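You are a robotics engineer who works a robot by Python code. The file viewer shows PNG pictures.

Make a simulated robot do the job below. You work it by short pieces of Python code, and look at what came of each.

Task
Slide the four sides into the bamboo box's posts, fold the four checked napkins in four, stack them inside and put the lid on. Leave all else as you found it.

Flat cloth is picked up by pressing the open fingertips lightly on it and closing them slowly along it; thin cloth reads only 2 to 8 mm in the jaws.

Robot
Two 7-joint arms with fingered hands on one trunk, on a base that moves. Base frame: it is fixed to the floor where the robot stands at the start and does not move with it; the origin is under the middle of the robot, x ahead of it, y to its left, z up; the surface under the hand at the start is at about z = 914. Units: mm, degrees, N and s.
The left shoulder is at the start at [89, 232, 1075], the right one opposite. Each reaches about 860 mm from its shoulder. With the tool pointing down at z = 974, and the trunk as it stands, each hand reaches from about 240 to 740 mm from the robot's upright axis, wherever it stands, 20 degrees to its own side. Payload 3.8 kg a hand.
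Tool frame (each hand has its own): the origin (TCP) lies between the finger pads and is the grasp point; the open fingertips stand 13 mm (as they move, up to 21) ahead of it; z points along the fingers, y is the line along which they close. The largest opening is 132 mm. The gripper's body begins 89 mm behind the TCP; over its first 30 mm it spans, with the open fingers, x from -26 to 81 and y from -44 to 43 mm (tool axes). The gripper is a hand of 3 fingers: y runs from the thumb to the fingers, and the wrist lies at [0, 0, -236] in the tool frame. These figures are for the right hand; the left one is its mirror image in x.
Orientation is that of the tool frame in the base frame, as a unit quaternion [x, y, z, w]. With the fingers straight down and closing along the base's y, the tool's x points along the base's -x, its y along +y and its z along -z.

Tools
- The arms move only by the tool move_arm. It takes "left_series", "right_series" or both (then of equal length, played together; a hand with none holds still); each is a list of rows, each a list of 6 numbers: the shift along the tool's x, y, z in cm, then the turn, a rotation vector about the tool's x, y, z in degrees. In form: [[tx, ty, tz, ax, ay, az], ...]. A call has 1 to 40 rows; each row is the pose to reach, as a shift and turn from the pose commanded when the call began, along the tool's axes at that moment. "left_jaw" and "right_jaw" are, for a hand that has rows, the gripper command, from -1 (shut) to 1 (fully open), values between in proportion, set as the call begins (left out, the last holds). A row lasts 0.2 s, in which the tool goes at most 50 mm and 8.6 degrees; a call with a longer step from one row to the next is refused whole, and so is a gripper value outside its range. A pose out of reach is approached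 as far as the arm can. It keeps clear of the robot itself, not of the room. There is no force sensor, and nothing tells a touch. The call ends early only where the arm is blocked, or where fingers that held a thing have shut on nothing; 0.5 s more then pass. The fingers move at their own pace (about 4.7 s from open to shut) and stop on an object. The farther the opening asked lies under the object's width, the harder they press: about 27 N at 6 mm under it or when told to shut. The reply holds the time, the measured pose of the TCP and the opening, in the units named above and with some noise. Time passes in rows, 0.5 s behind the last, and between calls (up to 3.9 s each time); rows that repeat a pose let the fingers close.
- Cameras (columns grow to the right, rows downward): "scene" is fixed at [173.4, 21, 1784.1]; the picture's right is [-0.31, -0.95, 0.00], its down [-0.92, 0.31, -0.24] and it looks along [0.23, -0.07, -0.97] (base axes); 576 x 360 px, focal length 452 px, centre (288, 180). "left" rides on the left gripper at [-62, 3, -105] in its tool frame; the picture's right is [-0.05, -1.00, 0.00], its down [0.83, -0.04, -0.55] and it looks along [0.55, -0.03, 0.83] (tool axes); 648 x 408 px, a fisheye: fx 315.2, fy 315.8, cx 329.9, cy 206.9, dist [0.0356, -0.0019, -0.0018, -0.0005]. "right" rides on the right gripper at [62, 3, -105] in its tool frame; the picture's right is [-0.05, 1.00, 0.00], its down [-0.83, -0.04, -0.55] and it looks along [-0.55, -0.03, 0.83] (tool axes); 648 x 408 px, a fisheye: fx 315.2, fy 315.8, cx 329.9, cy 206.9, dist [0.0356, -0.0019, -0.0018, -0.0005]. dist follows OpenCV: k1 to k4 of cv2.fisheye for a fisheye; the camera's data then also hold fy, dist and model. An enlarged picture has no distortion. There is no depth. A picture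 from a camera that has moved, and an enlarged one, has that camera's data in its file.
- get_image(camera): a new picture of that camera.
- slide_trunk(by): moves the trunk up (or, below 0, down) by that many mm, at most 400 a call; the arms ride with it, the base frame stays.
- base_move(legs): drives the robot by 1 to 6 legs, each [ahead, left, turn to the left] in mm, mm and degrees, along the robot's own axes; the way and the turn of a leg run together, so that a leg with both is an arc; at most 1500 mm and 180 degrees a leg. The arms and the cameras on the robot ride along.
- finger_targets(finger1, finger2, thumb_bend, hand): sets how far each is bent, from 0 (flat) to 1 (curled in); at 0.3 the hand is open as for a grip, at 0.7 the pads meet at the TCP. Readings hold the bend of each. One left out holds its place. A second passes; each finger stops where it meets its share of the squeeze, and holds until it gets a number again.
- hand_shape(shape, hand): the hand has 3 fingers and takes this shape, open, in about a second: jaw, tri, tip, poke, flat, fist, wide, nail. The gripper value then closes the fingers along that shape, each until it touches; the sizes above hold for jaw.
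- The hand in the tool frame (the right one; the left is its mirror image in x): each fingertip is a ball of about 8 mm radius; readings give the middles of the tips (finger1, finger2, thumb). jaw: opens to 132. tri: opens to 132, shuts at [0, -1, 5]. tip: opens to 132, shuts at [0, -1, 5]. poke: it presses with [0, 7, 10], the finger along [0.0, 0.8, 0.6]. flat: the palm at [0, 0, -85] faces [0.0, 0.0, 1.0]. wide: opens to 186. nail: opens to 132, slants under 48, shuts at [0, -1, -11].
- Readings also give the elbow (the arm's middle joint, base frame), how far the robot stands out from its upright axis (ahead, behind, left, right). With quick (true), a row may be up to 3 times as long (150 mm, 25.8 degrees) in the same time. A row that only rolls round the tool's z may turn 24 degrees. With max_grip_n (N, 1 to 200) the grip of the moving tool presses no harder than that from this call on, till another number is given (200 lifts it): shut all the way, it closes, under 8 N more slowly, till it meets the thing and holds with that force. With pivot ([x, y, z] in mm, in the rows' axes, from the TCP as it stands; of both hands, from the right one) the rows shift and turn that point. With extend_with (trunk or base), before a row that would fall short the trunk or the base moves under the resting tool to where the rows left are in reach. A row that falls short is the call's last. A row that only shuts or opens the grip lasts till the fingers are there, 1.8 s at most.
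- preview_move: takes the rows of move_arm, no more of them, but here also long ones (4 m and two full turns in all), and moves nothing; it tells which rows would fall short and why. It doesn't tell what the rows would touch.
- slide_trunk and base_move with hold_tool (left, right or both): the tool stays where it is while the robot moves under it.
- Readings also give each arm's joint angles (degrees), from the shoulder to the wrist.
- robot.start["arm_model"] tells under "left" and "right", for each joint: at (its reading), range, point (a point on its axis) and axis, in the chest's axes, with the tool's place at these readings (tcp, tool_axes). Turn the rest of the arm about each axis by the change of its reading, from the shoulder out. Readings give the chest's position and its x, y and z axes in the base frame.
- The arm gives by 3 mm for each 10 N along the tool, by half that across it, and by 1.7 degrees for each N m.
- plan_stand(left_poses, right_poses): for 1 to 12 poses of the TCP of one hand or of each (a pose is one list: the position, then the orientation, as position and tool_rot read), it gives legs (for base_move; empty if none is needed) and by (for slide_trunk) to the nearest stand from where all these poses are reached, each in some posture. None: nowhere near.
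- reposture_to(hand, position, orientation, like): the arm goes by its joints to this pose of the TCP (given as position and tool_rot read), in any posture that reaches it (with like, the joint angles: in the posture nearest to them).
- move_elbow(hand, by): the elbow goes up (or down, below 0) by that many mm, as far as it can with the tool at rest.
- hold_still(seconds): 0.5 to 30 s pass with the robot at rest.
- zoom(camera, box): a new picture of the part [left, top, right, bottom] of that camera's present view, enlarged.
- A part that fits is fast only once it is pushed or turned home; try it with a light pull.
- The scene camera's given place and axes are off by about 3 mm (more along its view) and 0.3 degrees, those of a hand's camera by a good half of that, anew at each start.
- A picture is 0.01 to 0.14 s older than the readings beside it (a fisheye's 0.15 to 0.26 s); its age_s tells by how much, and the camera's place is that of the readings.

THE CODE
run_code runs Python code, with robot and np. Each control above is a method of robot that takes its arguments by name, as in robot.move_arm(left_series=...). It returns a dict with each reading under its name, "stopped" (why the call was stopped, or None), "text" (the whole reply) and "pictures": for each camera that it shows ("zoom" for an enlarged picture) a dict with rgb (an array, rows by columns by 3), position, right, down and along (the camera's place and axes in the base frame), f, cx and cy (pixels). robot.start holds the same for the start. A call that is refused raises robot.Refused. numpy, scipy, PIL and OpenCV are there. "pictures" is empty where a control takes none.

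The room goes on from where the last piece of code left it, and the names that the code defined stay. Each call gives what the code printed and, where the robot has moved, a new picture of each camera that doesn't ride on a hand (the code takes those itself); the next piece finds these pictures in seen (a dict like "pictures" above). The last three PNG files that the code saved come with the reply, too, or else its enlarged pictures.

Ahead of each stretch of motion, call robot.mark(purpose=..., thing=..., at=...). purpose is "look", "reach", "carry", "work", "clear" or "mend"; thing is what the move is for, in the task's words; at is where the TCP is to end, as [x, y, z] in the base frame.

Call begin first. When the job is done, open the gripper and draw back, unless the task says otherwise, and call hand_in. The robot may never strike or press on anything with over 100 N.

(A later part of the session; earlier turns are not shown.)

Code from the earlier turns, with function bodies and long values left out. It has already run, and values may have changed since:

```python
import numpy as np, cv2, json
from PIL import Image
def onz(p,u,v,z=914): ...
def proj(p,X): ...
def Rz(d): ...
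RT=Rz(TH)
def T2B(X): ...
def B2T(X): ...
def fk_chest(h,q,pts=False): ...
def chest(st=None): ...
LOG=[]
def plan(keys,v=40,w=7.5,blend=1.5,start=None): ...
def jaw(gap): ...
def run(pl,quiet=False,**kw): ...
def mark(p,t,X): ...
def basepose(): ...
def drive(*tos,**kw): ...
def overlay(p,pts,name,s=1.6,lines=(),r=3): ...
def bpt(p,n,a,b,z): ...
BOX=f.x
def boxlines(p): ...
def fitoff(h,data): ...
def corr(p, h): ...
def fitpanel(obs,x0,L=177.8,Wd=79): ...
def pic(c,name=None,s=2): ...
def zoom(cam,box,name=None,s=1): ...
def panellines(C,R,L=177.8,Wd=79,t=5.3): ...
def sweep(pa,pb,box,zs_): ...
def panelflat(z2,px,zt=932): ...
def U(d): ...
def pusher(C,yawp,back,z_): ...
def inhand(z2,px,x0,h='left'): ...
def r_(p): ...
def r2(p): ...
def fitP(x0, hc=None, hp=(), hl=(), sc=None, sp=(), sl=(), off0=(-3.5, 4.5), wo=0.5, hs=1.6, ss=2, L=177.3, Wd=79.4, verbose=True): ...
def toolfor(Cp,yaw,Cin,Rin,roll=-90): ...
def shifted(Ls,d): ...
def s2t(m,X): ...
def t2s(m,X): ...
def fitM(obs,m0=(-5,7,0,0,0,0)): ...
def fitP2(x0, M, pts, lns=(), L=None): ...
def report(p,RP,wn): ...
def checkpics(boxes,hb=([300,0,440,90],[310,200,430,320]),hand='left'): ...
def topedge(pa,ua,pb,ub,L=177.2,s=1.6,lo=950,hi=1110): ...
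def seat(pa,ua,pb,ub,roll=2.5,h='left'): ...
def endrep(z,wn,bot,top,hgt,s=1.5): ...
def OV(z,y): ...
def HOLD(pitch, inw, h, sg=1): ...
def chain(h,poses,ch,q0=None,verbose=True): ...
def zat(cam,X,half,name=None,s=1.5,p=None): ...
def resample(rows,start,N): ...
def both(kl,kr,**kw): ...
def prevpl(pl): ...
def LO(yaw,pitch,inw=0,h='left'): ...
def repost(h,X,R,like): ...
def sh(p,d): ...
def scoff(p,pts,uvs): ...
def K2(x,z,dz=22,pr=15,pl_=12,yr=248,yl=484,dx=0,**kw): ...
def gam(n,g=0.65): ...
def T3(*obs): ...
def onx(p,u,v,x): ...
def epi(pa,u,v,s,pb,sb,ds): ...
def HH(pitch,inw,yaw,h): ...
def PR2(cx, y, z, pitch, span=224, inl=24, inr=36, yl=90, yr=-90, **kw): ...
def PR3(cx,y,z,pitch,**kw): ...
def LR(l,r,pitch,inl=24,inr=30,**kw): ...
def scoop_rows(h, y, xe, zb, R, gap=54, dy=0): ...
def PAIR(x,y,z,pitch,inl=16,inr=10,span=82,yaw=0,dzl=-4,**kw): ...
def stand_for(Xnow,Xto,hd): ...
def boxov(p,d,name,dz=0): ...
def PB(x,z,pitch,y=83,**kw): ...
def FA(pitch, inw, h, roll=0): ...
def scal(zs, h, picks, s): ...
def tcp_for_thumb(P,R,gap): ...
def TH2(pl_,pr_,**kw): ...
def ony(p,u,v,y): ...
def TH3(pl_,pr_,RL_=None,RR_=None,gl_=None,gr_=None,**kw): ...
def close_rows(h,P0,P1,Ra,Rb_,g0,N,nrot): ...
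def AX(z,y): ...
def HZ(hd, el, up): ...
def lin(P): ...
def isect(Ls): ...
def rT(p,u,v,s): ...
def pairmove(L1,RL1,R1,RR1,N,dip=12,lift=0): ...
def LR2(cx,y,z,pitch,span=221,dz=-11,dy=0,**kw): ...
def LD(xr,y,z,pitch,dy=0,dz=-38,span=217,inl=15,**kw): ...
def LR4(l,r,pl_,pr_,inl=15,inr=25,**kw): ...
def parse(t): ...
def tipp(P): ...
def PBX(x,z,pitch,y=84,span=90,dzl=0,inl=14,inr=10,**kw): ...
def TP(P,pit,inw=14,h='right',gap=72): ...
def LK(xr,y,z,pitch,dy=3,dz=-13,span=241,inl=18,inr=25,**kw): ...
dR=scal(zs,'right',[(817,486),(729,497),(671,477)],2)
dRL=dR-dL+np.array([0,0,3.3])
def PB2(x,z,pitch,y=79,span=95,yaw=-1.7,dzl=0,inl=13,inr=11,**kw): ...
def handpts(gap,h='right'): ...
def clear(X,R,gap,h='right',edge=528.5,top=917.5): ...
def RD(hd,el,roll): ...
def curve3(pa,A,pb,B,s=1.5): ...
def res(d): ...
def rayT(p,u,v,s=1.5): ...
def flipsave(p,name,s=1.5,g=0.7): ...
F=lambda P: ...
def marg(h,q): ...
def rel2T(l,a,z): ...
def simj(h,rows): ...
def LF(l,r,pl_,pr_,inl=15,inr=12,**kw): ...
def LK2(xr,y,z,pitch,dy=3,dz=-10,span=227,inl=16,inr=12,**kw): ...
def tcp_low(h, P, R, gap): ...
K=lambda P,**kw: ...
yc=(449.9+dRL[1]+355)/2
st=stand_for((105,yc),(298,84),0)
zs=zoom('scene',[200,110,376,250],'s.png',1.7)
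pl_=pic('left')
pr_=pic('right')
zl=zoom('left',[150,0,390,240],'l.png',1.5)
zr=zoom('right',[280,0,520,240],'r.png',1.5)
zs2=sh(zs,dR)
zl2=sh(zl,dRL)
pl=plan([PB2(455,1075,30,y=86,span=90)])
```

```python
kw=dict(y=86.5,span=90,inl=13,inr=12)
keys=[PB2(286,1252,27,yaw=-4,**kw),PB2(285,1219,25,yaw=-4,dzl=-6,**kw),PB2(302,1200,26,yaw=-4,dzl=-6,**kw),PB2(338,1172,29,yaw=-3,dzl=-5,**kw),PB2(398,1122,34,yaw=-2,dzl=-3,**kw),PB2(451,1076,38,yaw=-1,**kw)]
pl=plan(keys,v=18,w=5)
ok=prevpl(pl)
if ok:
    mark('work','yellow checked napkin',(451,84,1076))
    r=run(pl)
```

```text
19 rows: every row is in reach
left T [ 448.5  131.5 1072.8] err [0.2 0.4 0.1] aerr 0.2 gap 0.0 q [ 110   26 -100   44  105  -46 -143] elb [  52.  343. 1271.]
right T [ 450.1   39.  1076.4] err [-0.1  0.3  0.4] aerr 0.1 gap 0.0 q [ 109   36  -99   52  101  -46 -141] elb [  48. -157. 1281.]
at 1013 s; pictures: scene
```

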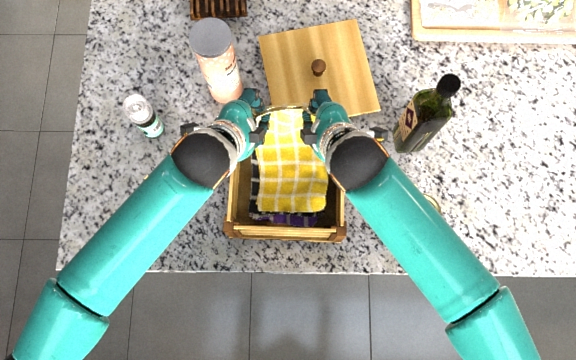

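```python
zs=zoom('scene',[200,100,376,250],'s.png',1.7); pl_=pic('left','l.png',1.5); pr_=pic('right','r.png',1.5)
```

```text
at 1013 s; pictures: s.png, l.png, r.png
```

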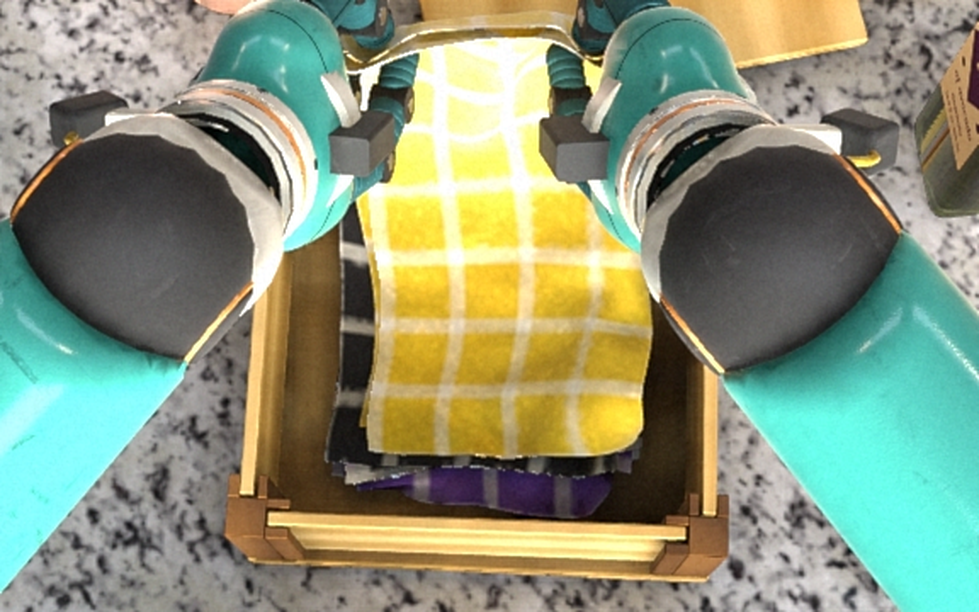

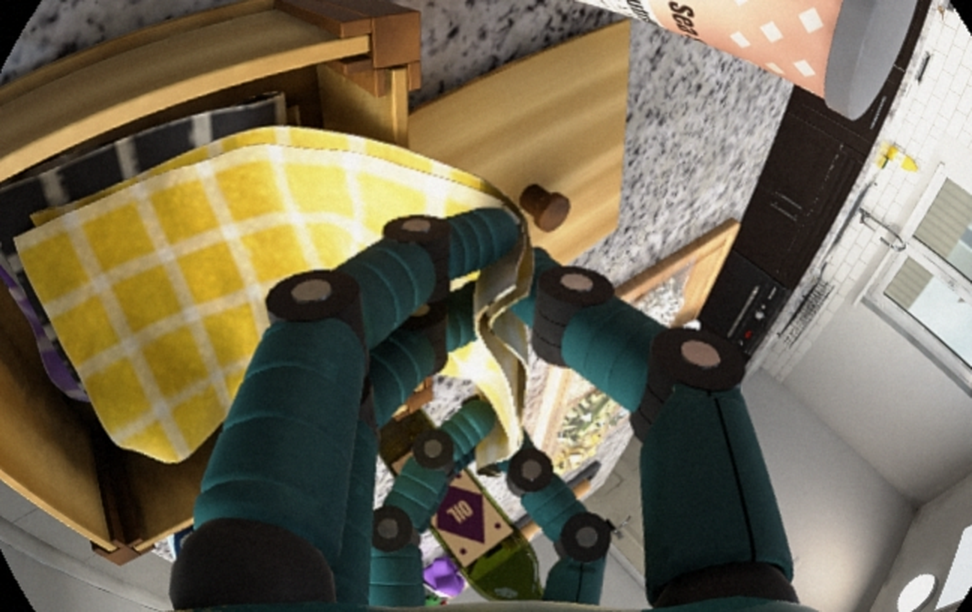

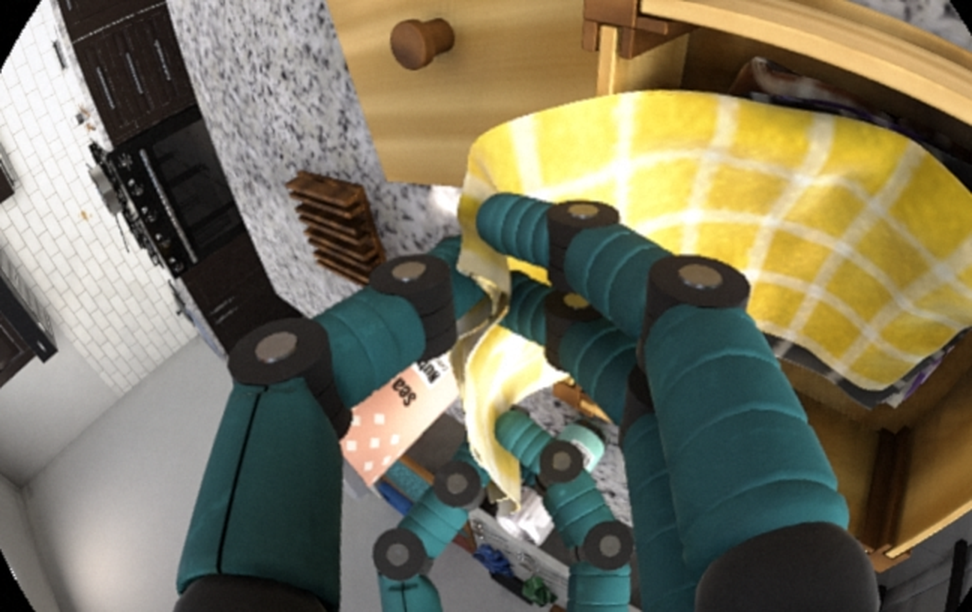

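```python
zs2=sh(zs,dR); pl2=sh(pl_,dRL)
print('near-left',T3((zs2,367,453,1.7),(pl2,14,238,1.5)),'near s3',T3((zs2,590,455,1.7),(pl2,118,445,1.5)),'cross',T3((zs2,578,388,1.7),(pl2,165,408,1.5)),T3((zs2,444,390,1.7),(pl2,107,280,1.5)))
kw=dict(y=83,span=90,inl=13,inr=12)
keys=[PB2(440,1074,31,**kw),PB2(395,1058,20,**kw),PB2(357,1025,10,dzl=-3,**kw),PB2(339,1001,4,dzl=-7,**kw),PB2(333,992,3,dzl=-9,**kw)]
pl=plan(keys,v=16,w=4)
ok=prevpl(pl)
```

```text
near-left (array([304.5, 137.7, 942.5]), array([2., 2.])) near s3 (array([297.3,  37.8, 981.7]), array([1., 1.])) cross (array([328.6,  42.7, 979.2]), array([1.7, 1.7])) (array([333.4, 102.5, 950.7]), array([2.4, 2.4]))
13 rows: every row is in reach
at 1013 s; pictures: scene
```

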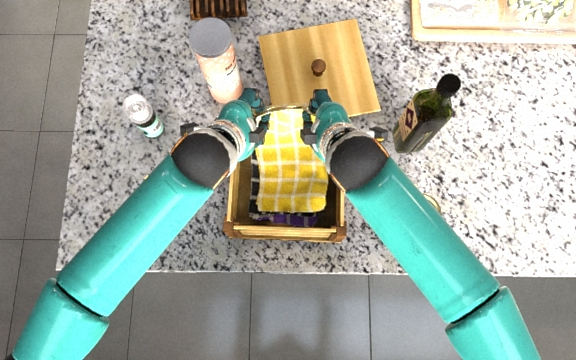

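```python
keys=[PB2(440,1074,31,**kw),PB2(395,1058,20,**kw),PB2(357,1025,10,dzl=-5,**kw),PB2(339,1002,4,dzl=-11,**kw),PB2(333,993,3,dzl=-15,**kw)]
pl=plan(keys,v=16,w=4)
mark('work','yellow checked napkin',(333,84,993))
r=run(pl)
```

```text
left T [330.9 131.3 974.4] err [ 0.2  0.  -0.3] aerr 0.2 gap 0.0 q [ 103   21  -93   35  120  -75 -150] elb [  57.  326. 1226.]
right T [331.5  39.8 993.2] err [-0.2  1.   0.2] aerr 0.2 gap 0.0 q [ 103   33  -94   47  118  -74 -147] elb [  56. -150. 1248.]
at 1016 s; pictures: scene
```

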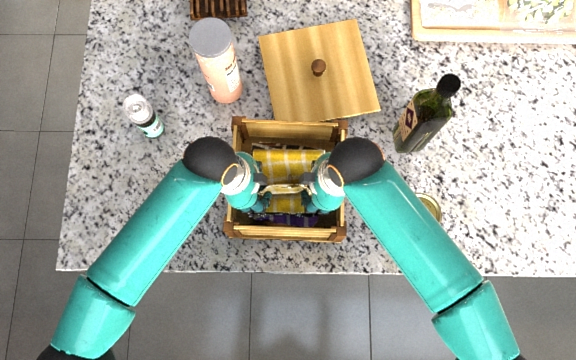

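```python
zs=zoom('scene',[200,100,376,250],'s.png',1.7); pl_=pic('left','l.png',1.5); pr_=pic('right','r.png',1.5)
```

```text
at 1016 s; pictures: s.png, l.png, r.png
```

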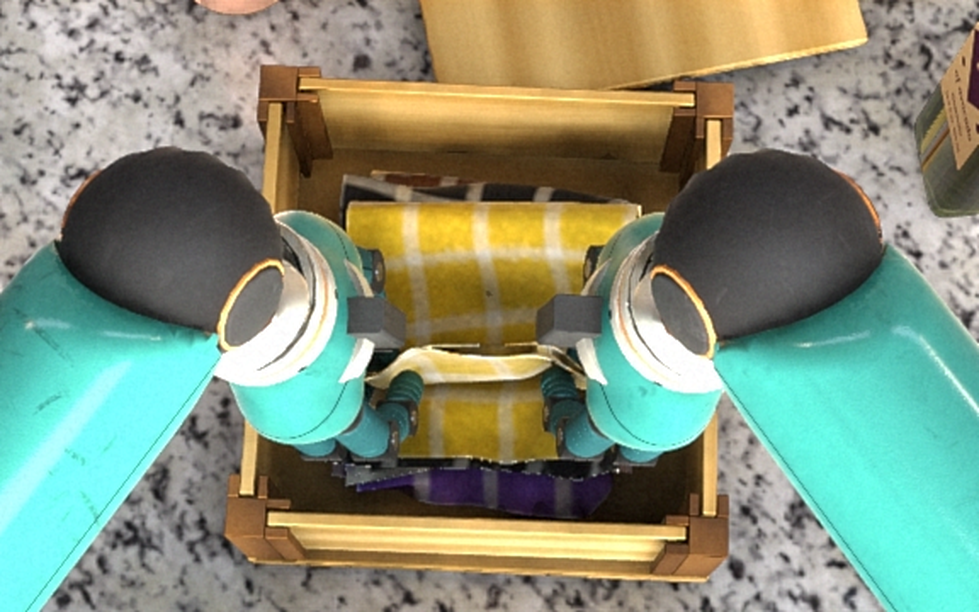

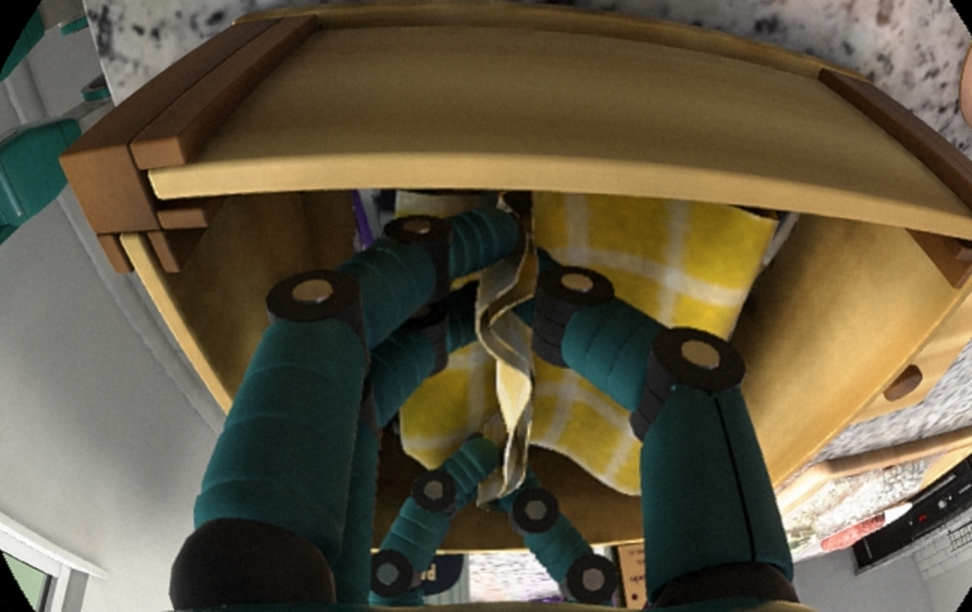

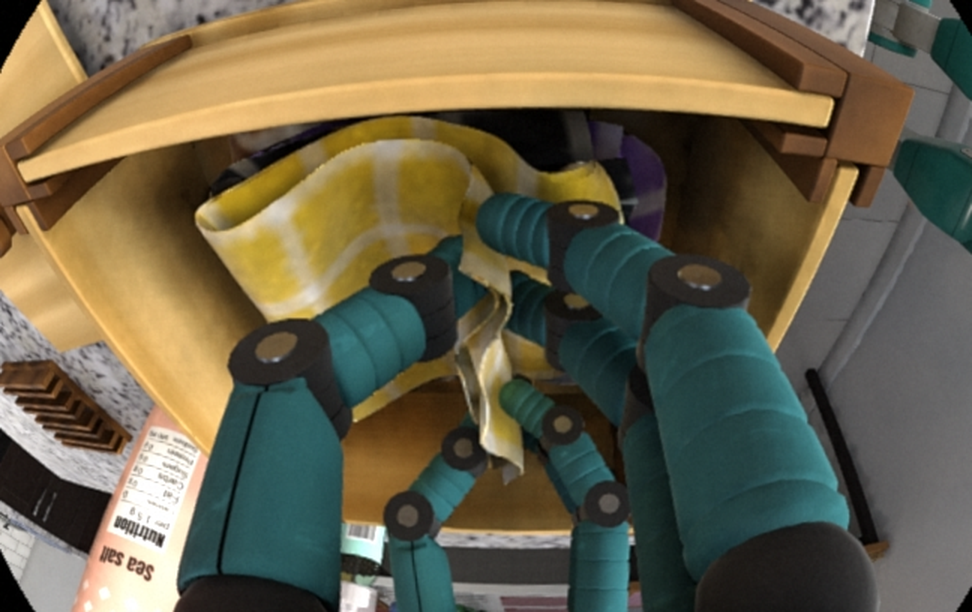

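```python
mark('clear','yellow checked napkin',(324,84,1075))
kw=dict(y=83,span=90,inl=13,inr=12)
pl=plan([PB2(331,994,3,n=5,dzl=-15,**kw),PB2(326,1004,3,n=3,dzl=-15,**kw),PB2(324,1036,3,dzl=-12,**kw),PB2(324,1078,5,dzl=-6,**kw)],v=14,w=4,blend=1)
r=run(pl,left_jaw=jaw(26),right_jaw=jaw(26))
```

```text
left T [ 321.9  132.2 1068.5] err [ 0.1  0.7 -0.2] aerr 0.3 gap 27.6 q [ 112   26  -92   42  121  -79 -146] elb [  49.  341. 1284.]
right T [ 322.3   40.1 1078.5] err [-0.3  1.   0.5] aerr 0.1 gap 26.6 q [ 111   37  -93   52  120  -79 -144] elb [  43. -161. 1297.]
at 1020 s; pictures: scene
```

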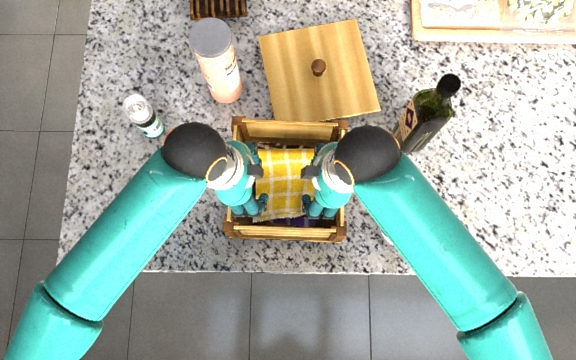

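```python
zs=zoom('scene',[200,100,376,250],'s.png',1.7); pl_=pic('left','l.png',1.5); pr_=pic('right','r.png',1.5)
```

```text
at 1020 s; pictures: s.png, l.png, r.png
```

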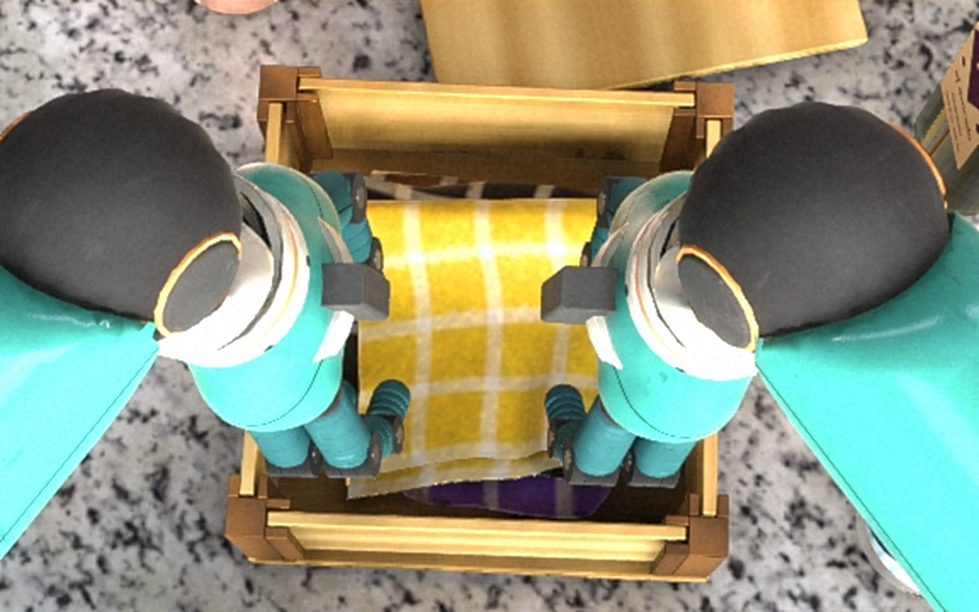

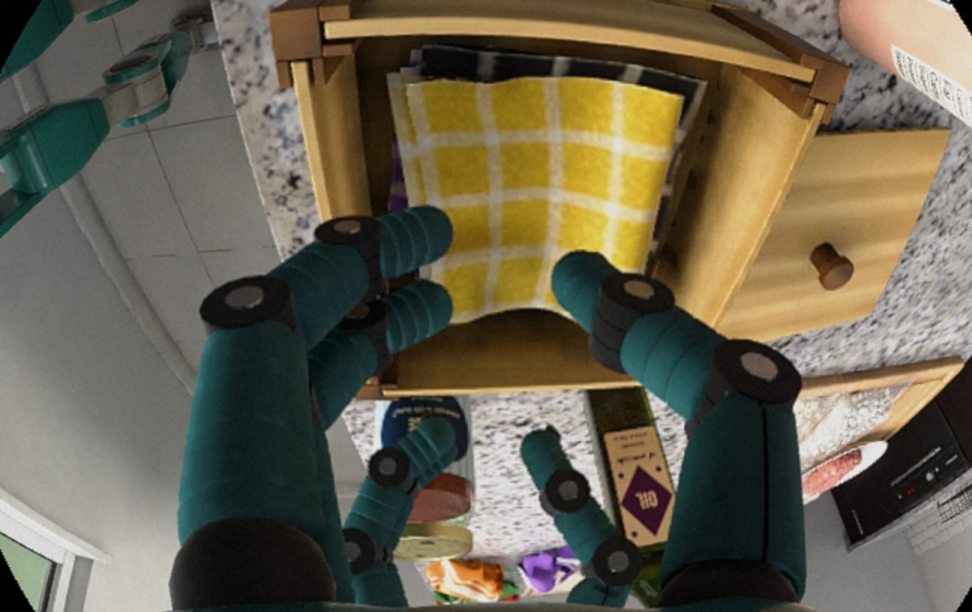

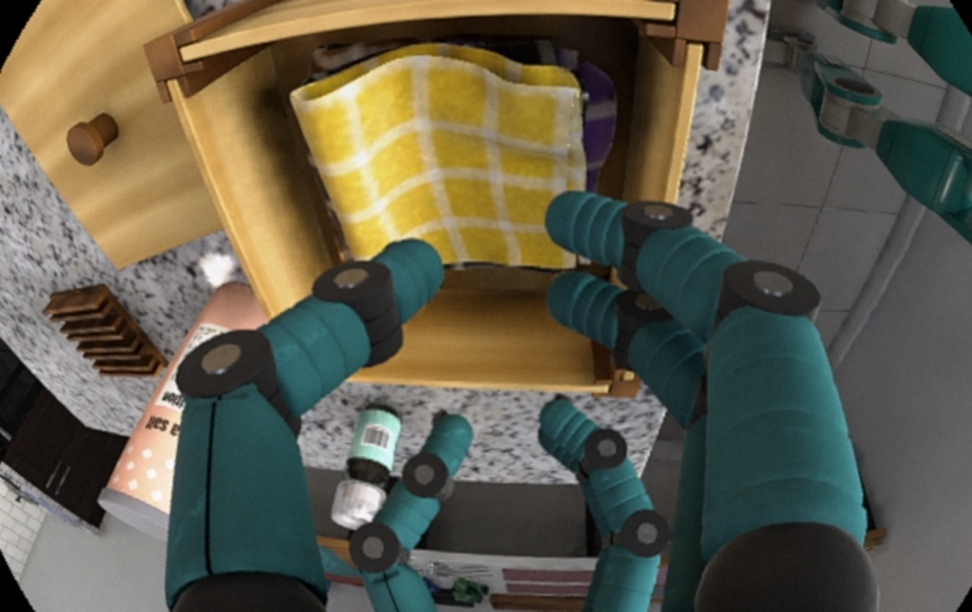

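```python
pl2=sh(pl_,dRL)
for nm,a,b in [('s7,l1',(489,134),(509,223)),('s6,l1',(555,136),(443,223)),('s5,l1',(619,146),(379,222)),('s7,l2',(495,192),(503,180)),('s6,l2',(556,196),(435,171)),('s5,l2',(612,207),(371,189)),('s7,l3',(494,254),(495,135)),('far-right',(640,285),(292,97))][:7]:
    print(nm,T3((pl2,*a,1.5),(pr_,*b,1.5)))
print('far-right',T3((pr_,292,97,1.5),(sh(zs,dR),641,206,1.7)))
seenb=set()
for l in LOG:
    d=parse(l)
    if 'robot x, y, heading' in d:
        x,y,h=d['robot x, y, heading']; P=B2T([x,y,0]); k=(round(P[0]/15),round(P[1]/15),round(h/3))
        if k not in seenb: seenb.add(k); print(d['t'],P[:2].round(),round(h+18.85),d['chest position'][2],d['stands out'])
print(BOX)
```

```text
s7,l1 (array([329.9, 115.3, 950.8]), array([0.1, 0.1]))
s6,l1 (array([364.9, 113.9, 950.7]), array([2.5, 2.5]))
s5,l1 (array([400.2, 109.6, 952.5]), array([4.2, 4.2]))
s7,l2 (array([332. ,  84.7, 955.8]), array([1., 1.]))
s6,l2 (array([366.2,  79.5, 952.4]), array([0.2, 0.2]))
s5,l2 (array([396.2,  80.4, 964.8]), array([2.3, 2.3]))
s7,l3 (array([332. ,  53.4, 968.3]), array([0.3, 0.3]))
far-right (array([407.1,  15.7, 997.5]), array([0.8, 0.8]))
1.5 [-3. -4.] 19 1058.2 [630.0, 280.0, 480.0, 500.0]
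17.0 [ -8. 305.] -55 1182.3 [440.0, 280.0, 620.0, 620.0]
38.4 [-16. 149.] -55 1182.1 [510.0, 280.0, 590.0, 620.0]
169.2 [-232.  350.] 1 1182.6 [350.0, 280.0, 530.0, 620.0]
220.7 [-176.  349.] 2 1182.1 [630.0, 280.0, 410.0, 480.0]
397.9 [-451.  263.] -1 1182.4 [600.0, 280.0, 560.0, 510.0]
471.7 [ 274. 1022.] -90 1182.5 [650.0, 280.0, 530.0, 450.0]
504.9 [-445.  411.] 2 1181.8 [530.0, 280.0, 560.0, 440.0]
531.7 [-226.  102.] 0 1181.6 [550.0, 280.0, 420.0, 410.0]
562.2 [ 622. 1065.] -90 1181.5 [540.0, 280.0, 500.0, 500.0]
720.9 [-433.  434.] 0 1182.2 [550.0, 280.0, 500.0, 490.0]
741.0 [-245.  115.] 0 1182.6 [570.0, 280.0, 400.0, 430.0]
772.3 [ 731. 1077.] -89 1182.2 [550.0, 280.0, 490.0, 500.0]
813.3 [ 283. 1024.] -90 1182.5 [490.0, 280.0, 520.0, 520.0]
840.5 [-471.  442.] 1 1183.0 [550.0, 280.0, 490.0, 480.0]
866.3 [-272.  119.] 0 1182.9 [600.0, 280.0, 360.0, 410.0]
897.9 [ 880. 1090.] -88 1182.6 [550.0, 280.0, 480.0, 490.0]
954.3 [ 286. 1032.] -89 1182.3 [500.0, 280.0, 490.0, 490.0]
981.0 [-481.  434.] 0 1182.1 [560.0, 280.0, 440.0, 480.0]
1006.6 [-290.  123.] 0 1182.5 [620.0, 280.0, 360.0, 400.0]
[ 359.7   79.4   -1.7  106.7   16.6    9.7    4.  1001.5]
at 1020 s; pictures: none, as the robot has not moved
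```

```python
zs=zoom('scene',[235,10,405,135],'s.png',1.7); zk=zat('right',(597,14,945),24,'r.png',1.2,p=pr_); zkl=zat('left',(594,16,942),24,'l.png',1.2,p=pl_); print(zs['rgb'].shape)
```

```text
(360, 576, 3)
at 1020 s; pictures: s.png, r.png, l.png
```

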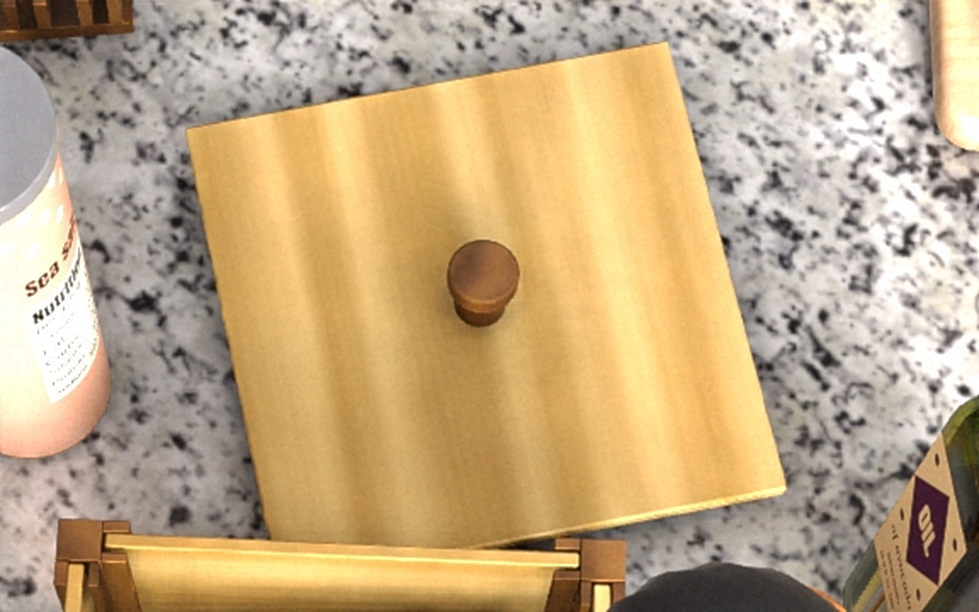

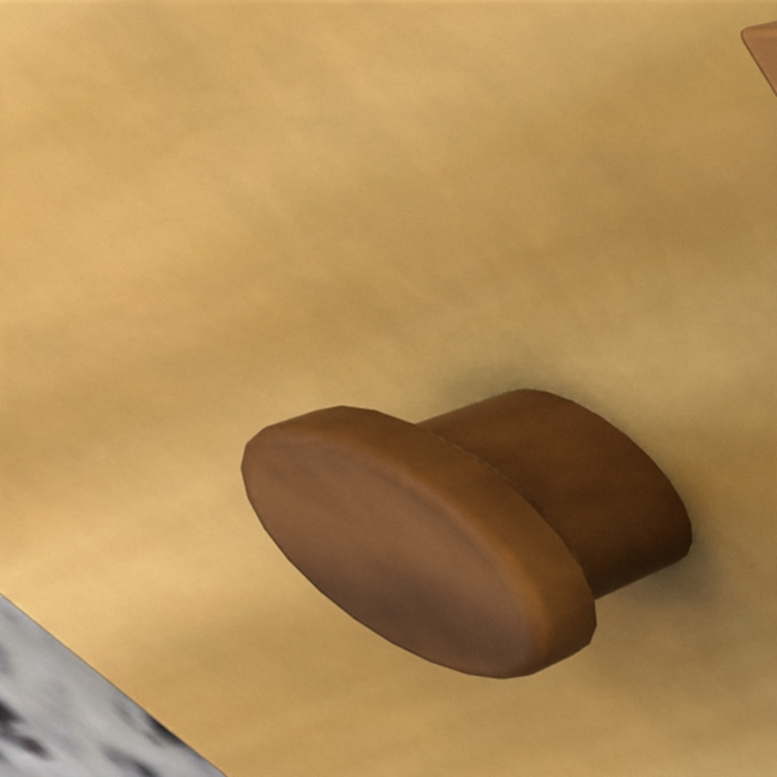

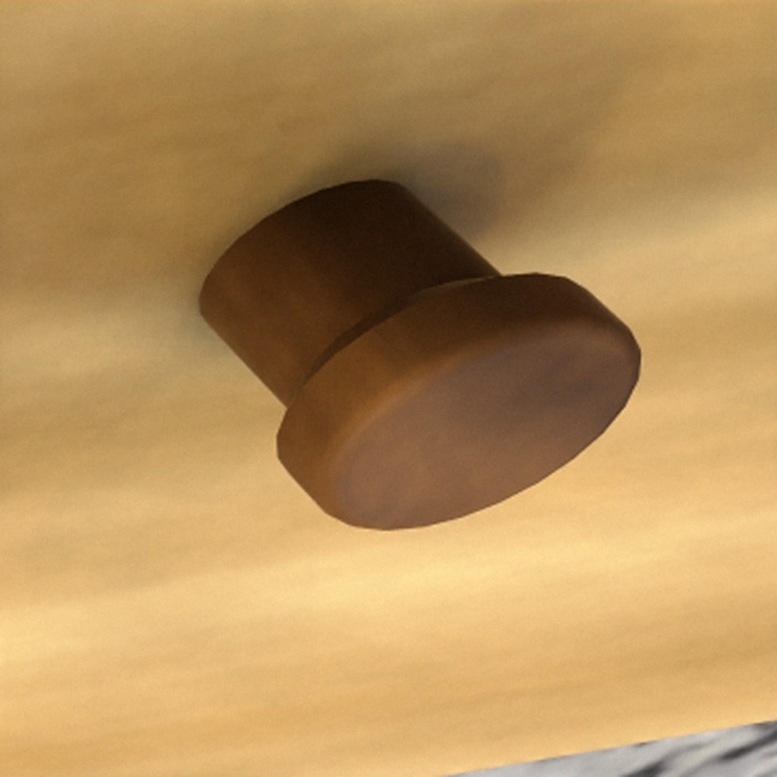

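```python
zkl2=sh(zkl,dRL)
print('top',T3((zk,392,552,1.2),(zkl2,487,428,1.2)),T3((zk,392,552,1.2),(zkl2,487,428,1.2),(sh(zs,dR),483,270,1.7)))
print('base',T3((zk,598,483,1.2),(zkl2,305,262,1.2)))
for z in (923,926):
    C=[B2T(onz(zs,u/1.7,v/1.7,z)) for u,v in [(186,128),(667,42),(785,486)]]
    print(z,[c[:2].round(1) for c in C],'centre',((C[0]+C[2])/2).round(1),'sides',np.linalg.norm(C[1]-C[0]).round(1),np.linalg.norm(C[2]-C[1]).round(1),'yaw',np.degrees(np.arctan2((C[1]-C[2])[1],(C[1]-C[2])[0])).round(1),(np.degrees(np.arctan2((C[0]-C[1])[1],(C[0]-C[1])[0]))-90).round(1))
for z in (945,950,955): print(z,B2T(onz(zs,483/1.7,270/1.7,z)).round(1))
d=np.linalg.norm(B2T(zkl['position'])-[597,15,945]); f=zkl['f']*1.2
print('head dia',np.hypot(640-290,345-480)/f*d,'stem',np.hypot(400-203,185-315)/f*d,'dist',d)
```

```text
top (array([595.1,  23.4, 961.1]), array([1., 1.])) (array([595.7,  23.6, 960.9]), array([0.8, 1.3, 0.7]))
base (array([592. ,  24.4, 935.4]), array([1.3, 1.3]))
923 [array([682.4, 144.7]), array([726.5, -65.2]), array([ 518.4, -108.9])] centre [600.4  17.9 923. ] sides 214.5 212.6 yaw 11.8 11.9
926 [array([680.6, 144.4]), array([724.5, -64.8]), array([ 517.2, -108.2])] centre [598.9  18.1 926. ] sides 213.7 211.9 yaw 11.8 11.9
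945 [604.2  17.7 945. ]
950 [601.6  18.1 950. ]
955 [598.9  18.4 955. ]
head dia 53.22184674019758 stem 33.48628681688879 dist 411.54384370466124
at 1020 s; pictures: none, as the robot has not moved
```

```python
print({k:(v if np.size(v)<5 else np.shape(v)) for k,v in zkl.items()})
print(B2T(zkl['position']), proj(pl_,T2B((594,16,942))))
for u,v in [(278,450),(640,345),(203,305),(400,185)]: print(B2T(onz(zkl,u/1.2,v/1.2,953 if v>340 else 928)).round(1))
```

```text
{'position': array([ 365.4,  107. , 1159.4]), 'right': array([ 1. , -0.3,  0.1]), 'down': array([-0.3, -0.6,  0.7]), 'along': array([-0.2, -0.7, -0.7]), 'f': 2417.3, 'cx': -1703.3, 'cy': 559.8, 'age_s': 0.233, 'rgb': (648, 648, 3)}
[ 311.2  219.3 1159.4] [551.3 182. ]
[574.7  19.8 953. ]
[605.4  33.  953. ]
[583.1  18.4 928. ]
[595.5  34.6 928. ]
at 1020 s; pictures: none, as the robot has not moved
```

```python
bx,by,bh=basepose(); tgt=(-90,112,0); dv=np.array([tgt[0]-bx,tgt[1]-by,0])
RK=Rz(7)@HOLD(0,0,'right'); RLv=HOLD(75,30,'left')
XLv=np.array([340,332,1000.]); XK=np.array([590,24,1062.])
pl=both([dict(left=((275,225,1075),HOLD(38,22,'left'))),dict(left=(XLv-dv,RLv))],[dict(right=((335,38,1078),Rz(3)@HOLD(2,8,'right'))),dict(right=(XK-dv,RK))],v=28,w=7)
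ok=prevpl(pl)
print(simj('left',pl['left'])[-1].round(),simj('right',pl['right'])[-1].round())
ch=chest(); ch2=(ch[0]+RT@dv,ch[1])
chain('right',[(XK,RK),((598,24,937),RK),((598,24,1045),RK),((360,85,1045),Rz(-6.5)@HOLD(0,0,'right')),((360,85,1020),Rz(-6.5)@HOLD(0,0,'right'))],ch2);
```

```text
14 rows: right hand would fall short: row 7, 8, 9, 10, 11, 12, 13, 14 (row 7: the arm is stretched; short by 6.0 mm and 1.0 degrees; no clear posture reaches the last pose from here; it does with the base 100.0 mm ahead and 0.0 to the left and the trunk moved by -150.0; it does with the tool turned by [-6.0, -29.0, 0.0] degrees about the base axes; with extend_with the robot looks for a place from which the rows are in reach)
[  8.  85. -28. 138. -23. -23. -78.   0.] [ 109.   19.  -92.   19.  112.  -89. -162.   40.]
   right [ 590.   24. 1062.] [ 109.   13.  -94.    7.  114.  -91. -167.] 39.4
   right [598.  24. 937.] [  98.   10.  -92.    7.  109.  -81. -167.] 40.8
   right [ 598.   24. 1045.] [ 107.   13.  -90.    7.  109.  -90. -167.] 43.1
   right [ 360.   85. 1045.] [ 115.   -4. -142.    7.  159. -110. -145.] 98.9
   right [ 360.   85. 1020.] [ 112.   -4. -142.    7.  159. -110. -145.] 98.8
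at 1020 s; pictures: scene
```

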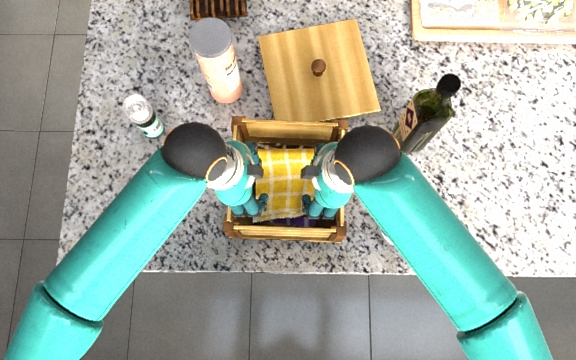

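```python
def armpts(h,q,ch):
    x,r,J=fk_chest(h,q,True); c,Rc=ch
    return [B2T(c+Rc@p) for p,a in J]
def segd(P,a,b):
    t=np.clip((P-a)@(b-a)/((b-a)@(b-a)),0,1); return np.linalg.norm(a+t*(b-a)-P)
RK=Rz(-33)@HOLD(0,0,'right'); RB=Rz(-46.5)@HOLD(0,0,'right')
for tgt in [(-35,170,0),(-20,170,0)]:
    dv=np.array([tgt[0]-bx,tgt[1]-by,0]); ch2=(ch[0]+RT@dv,ch[1]); print(tgt)
    o=chain('right',[((578,45,1062),RK),((598,24,985),RK),((598,24,937),RK),((598,24,1045),RK),((360,85,1045),RB),((360,85,1020),RB)],ch2)
    for q,e in o[1:3]:
        P=armpts('right',q,ch2); print('   elbow',P[3].round(),'wrist',P[5].round(),'oil',min(segd(np.array([460,-165,z]),P[3],P[5]) for z in (1100,1130,1161)).round(),'jar',segd(np.array([280,-135,1053]),P[1],P[3]).round())
    chain('left',[(XLv,RLv)],ch2)
```

```text
(-35, 170, 0)
   right [ 578.   45. 1062.] [ 112.   30. -101.   39.  120.  -89. -118.] 0.1
   right [598.  24. 985.] [ 105.   26. -102.   31.  119.  -84. -124.] 0.3
   right [598.  24. 937.] [ 100.   25. -103.   31.  118.  -80. -124.] 0.1
   right [ 598.   24. 1045.] [ 109.   25. -101.   25.  120.  -91. -127.] 0.3
   right [ 360.   85. 1045.] [ 126.   52. -104.  109.  118.  -69.  -62.] 0.0
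   right [ 360.   85. 1020.] [ 124.   51. -106.  110.  116.  -66.  -61.] 0.0
   elbow [ 314.  -68. 1239.] wrist [ 598.   24. 1221.] oil 155.0 jar 193.0
   elbow [ 316.  -67. 1213.] wrist [ 598.   24. 1173.] oil 142.0 jar 172.0
   left [ 340.  332. 1000.] [  95.   78. -142.  139.  -69.  -64.  -31.] 41.8
(-20, 170, 0)
   right [ 578.   45. 1062.] [ 114.   34. -101.   48.  120.  -86. -114.] 0.0
   right [598.  24. 985.] [ 106.   32. -103.   43.  118.  -81. -118.] 0.3
   right [598.  24. 937.] [ 102.   30. -104.   43.  117.  -76. -118.] 0.1
   right [ 598.   24. 1045.] [ 111.   32. -102.   40.  120.  -87. -120.] 0.3
   right [ 360.   85. 1045.] [ 127.   53. -105.  113.  118.  -68.  -60.] 0.1
   right [ 360.   85. 1020.] [ 125.   52. -106.  114.  115.  -65.  -58.] 0.0
   elbow [ 325.  -95. 1255.] wrist [ 598.   24. 1221.] oil 144.0 jar 197.0
   elbow [ 329.  -94. 1230.] wrist [ 598.   24. 1173.] oil 128.0 jar 178.0
   left [ 340.  332. 1000.] [  92.   79. -142.  139.  -73.  -65.  -30.] 48.8
at 1020 s; pictures: none, as the robot has not moved
```

```python
tgt=(-28,170,0); dv=np.array([tgt[0]-bx,tgt[1]-by,0]); ch2=(ch[0]+RT@dv,ch[1])
RLv=HOLD(22,32,'left'); XLv=np.array([345,325,1015.])
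print('cam',(XLv+RLv@[-62,3,-105]).round(),'wrist',(XLv+RLv@[0,0,-236]).round())
XK=np.array([580,40,1066.])
pl=both([dict(left=((268,225,1078),HOLD(12,24,'left'))),dict(left=(XLv-dv,RLv))],[dict(right=(XK-dv,RK))],v=28,w=7)
ok=prevpl(pl)
print(simj('left',pl['left'])[-1].round(),simj('right',pl['right'])[-1].round()); print(pl['left'][-1][0],pl['right'][-1][0])
for (a,Ra),(b,Rb_) in list(zip(pl['left'],pl['right']))[:5]: print(a.round(),b.round())
```

```text
cam [ 321.  433. 1066.] wrist [ 270.  450. 1201.]
13 rows: every row is in reach
[ 101.   93.  -98.  139.   91.  -33. -120.    0.] [ 113.   32. -101.   42.  120.  -88. -117.    0.]
[  82.9  278.  1015. ] [ 317.9   -7.  1066. ]
[ 317.  140. 1070.] [ 323.   38. 1078.]
[ 305.  160. 1072.] [ 322.   36. 1077.]
[ 292.  184. 1074.] [ 322.   32. 1076.]
[ 278.  207. 1076.] [ 321.   28. 1075.]
[ 261.  225. 1075.] [ 321.   23. 1074.]
at 1020 s; pictures: scene
```

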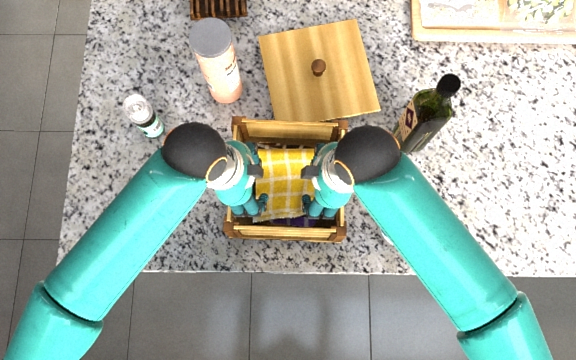

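```python
XLv=np.array([355,328,1015.])
pl=both([dict(left=((268,225,1078),HOLD(12,24,'left'))),dict(left=(XLv-dv,RLv))],[dict(right=(XK-dv,RK))],v=28,w=7)
mark('clear','yellow checked napkin',XLv-dv)
r=run(pl,left_jaw=jaw(96),right_jaw=jaw(44))
if not r['stopped']:
    mark('reach','lid',XK)
    drive(tgt); print([x for x in LOG[-1].split('\n') if 'cut' in x])
```

```text
left T [  92.5  281.  1014.8] err [-0.5  0.1 -0.2] aerr 0.1 gap 94.0 q [ 100   93  -96  137   93  -34 -123] elb [-144.  642. 1290.]
right T [ 318.1   -6.  1066.5] err [0.2 1.  0.5] aerr 0.3 gap 43.8 q [ 114   32 -102   42  121  -88 -117] elb [  47. -131. 1297.]
stopped None base [-22.9 167.2   0.2] chest [13.7, 171.7, 1182.2] out [670.0, 280.0, 600.0, 330.0]
left T [ 355.2  329.8 1015.4] err [0. 0. 0.] aerr 0.0 gap 94.0 q [ 100   93  -96  137   93  -34 -123] elb [ 119.  690. 1290.]
right T [ 580.1   42.9 1067.8] err [0. 0. 0.] aerr 0.0 gap 43.8 q [ 114   32 -102   43  121  -88 -117] elb [ 310.  -84. 1298.]
[]
at 1026 s; pictures: scene
```

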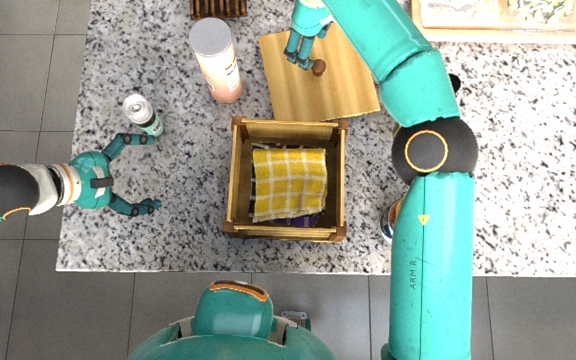

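```python
pr_=pic('right','r.png',1.5); pl_=pic('left','l.png',1.5); zs=zoom('scene',[200,100,376,250],'s.png',1.7)
```

```text
at 1026 s; pictures: r.png, l.png, s.png
```

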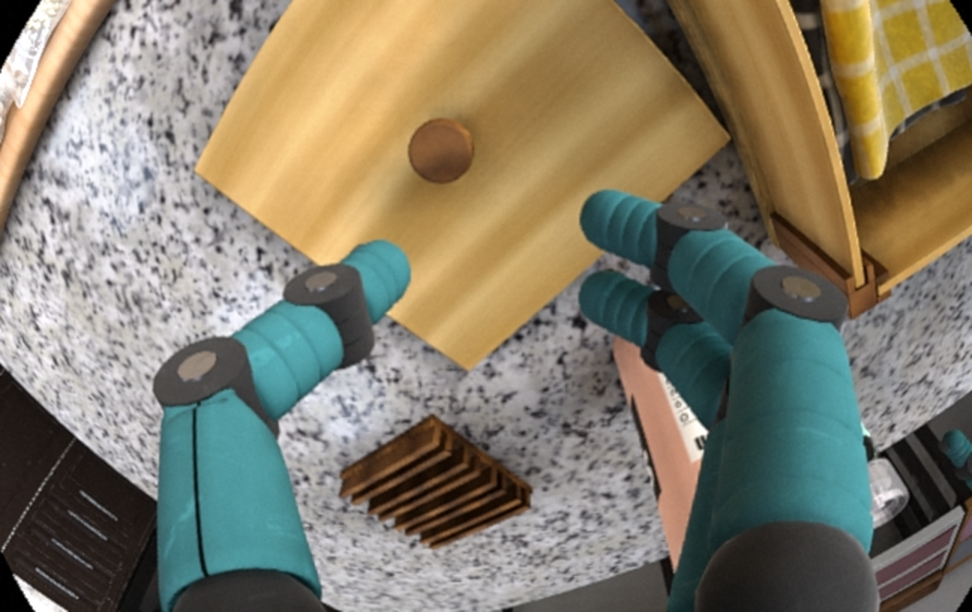

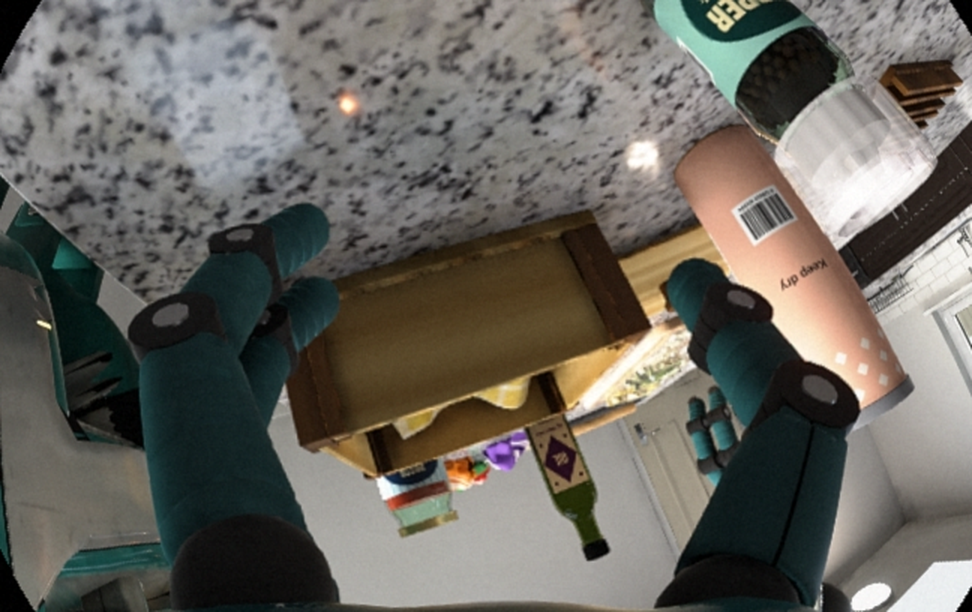

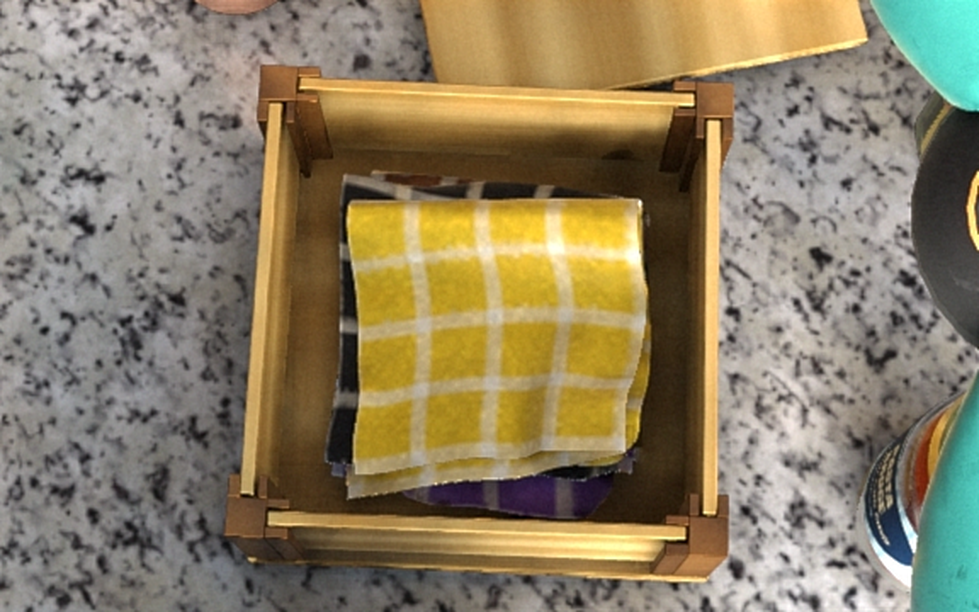

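```python
ZB={}
ps=pic('scene'); tiles=[]
for n in ('FL','FR','NL','NR'):
    P=bpt(BOX,n,0,0,BOX[7]); u,v=proj(ps,T2B(P)); z=zoom('scene',[u-24,v-15,u+24,v+15]); ZB[n]=z
    tiles.append(overlay(z,[],None,1.0,lines=boxlines(BOX)))
Image.fromarray(np.vstack([np.hstack(tiles[:2]),np.hstack(tiles[2:])])).save('s.png')
for z in (924,926.5,929):
    C=[B2T(onz(pr_,u/1.5,v/1.5,z)) for u,v in [(469,371),(194,172),(730,137)]]
    print(z,[c[:2].round(1) for c in C],'centre',((C[1]+C[2])/2).round(1),'sides',np.linalg.norm(C[1]-C[0]).round(1),np.linalg.norm(C[2]-C[0]).round(1),'knob',B2T(onz(pr_,441/1.5,151/1.5,z+30)).round(1))
zk=zat('right',(598,24,950),40,'r.png',1.2,p=pr_)
```

```text
924 [array([687.4, 159.8]), array([731.8, -58.2]), array([468.8, 112.4])] centre [600.3  27.1 924. ] sides 222.4 223.6 knob [599.5  26.4 954. ]
926.5 [array([685.9, 158.1]), array([729.9, -57.6]), array([469.6, 111.2])] centre [599.8  26.8 926.5] sides 220.2 221.3 knob [598.9  26.  956.5]
929 [array([684.5, 156.5]), array([728.1, -57.1]), array([470.4, 110.1])] centre [599.2  26.5 929. ] sides 217.9 219.1 knob [598.3  25.7 959. ]
at 1026 s; pictures: s.png, r.png
```

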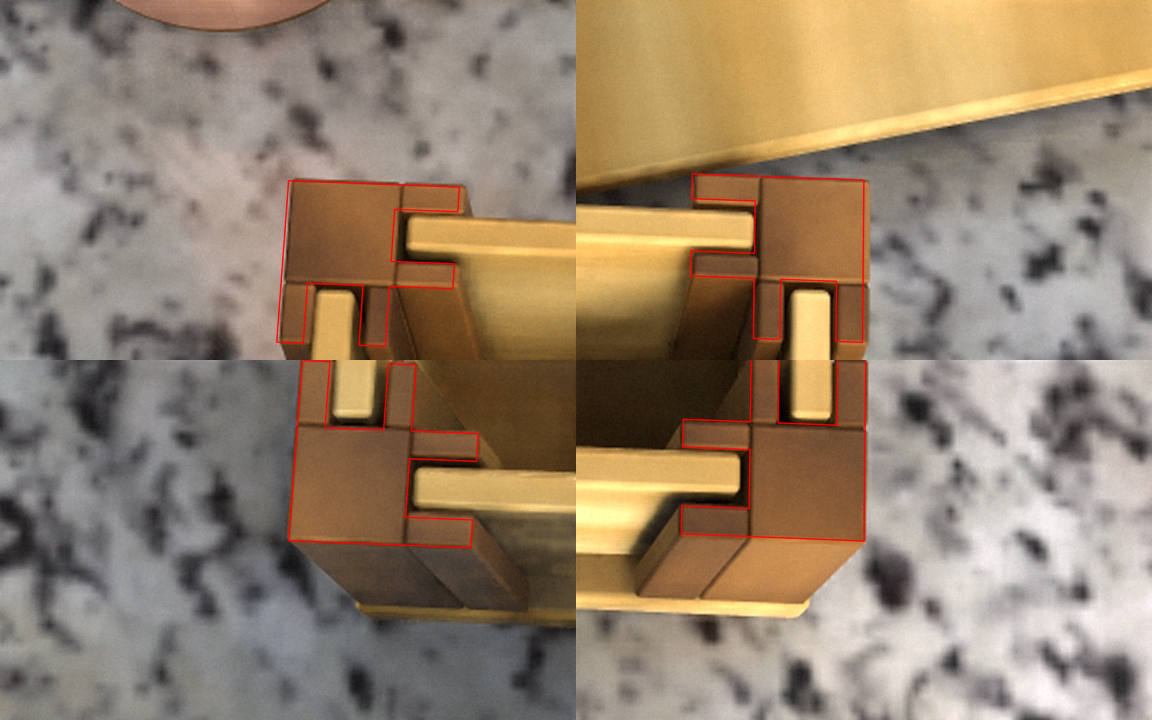

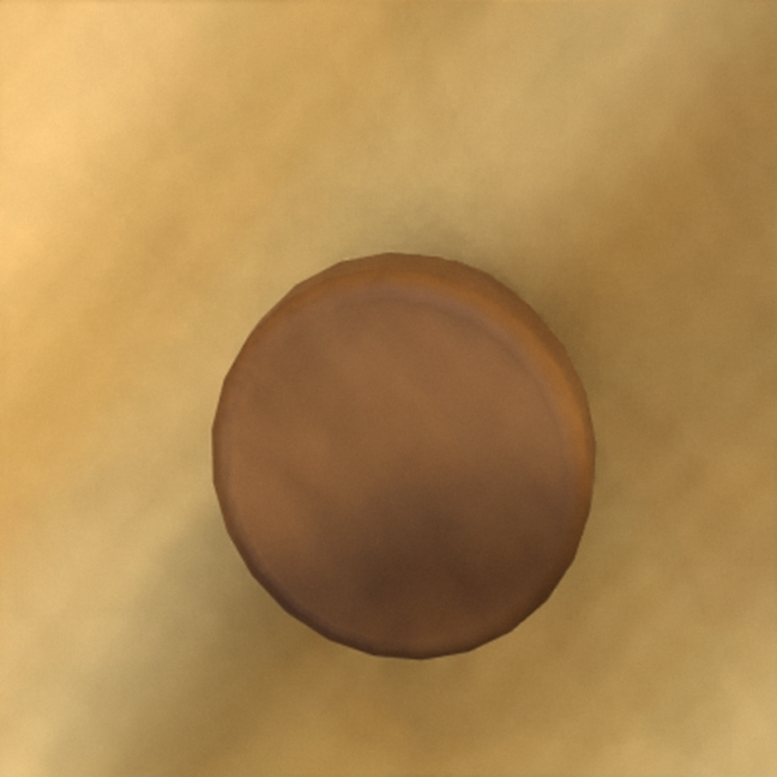

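```python
prA=pr_; zkA=zk
ZA={n:zat('right',P,20,None,p=pr_) for n,P in dict(FL=(682,154,934),FR=(725,-56,934),NL=(472,108,934)).items()}
Image.fromarray(np.hstack([np.array(Image.fromarray(z['rgb']).resize((432,432))) for z in ZA.values()])).save('a.png')
XK2=np.array([597.5,25.3,988.])-2.3*RK[:,1]
mark('reach','lid',XK2)
r=run(plan([dict(right=(XK2,RK))],v=20))
```

```text
right T [600.1  23.5 987.8] err [ 0.6 -0.5 -0.2] aerr 0.1 gap 43.8 q [ 105   30 -101   38  117  -83 -121] elb [ 322.  -83. 1247.]
at 1028 s; pictures: scene, a.png
```

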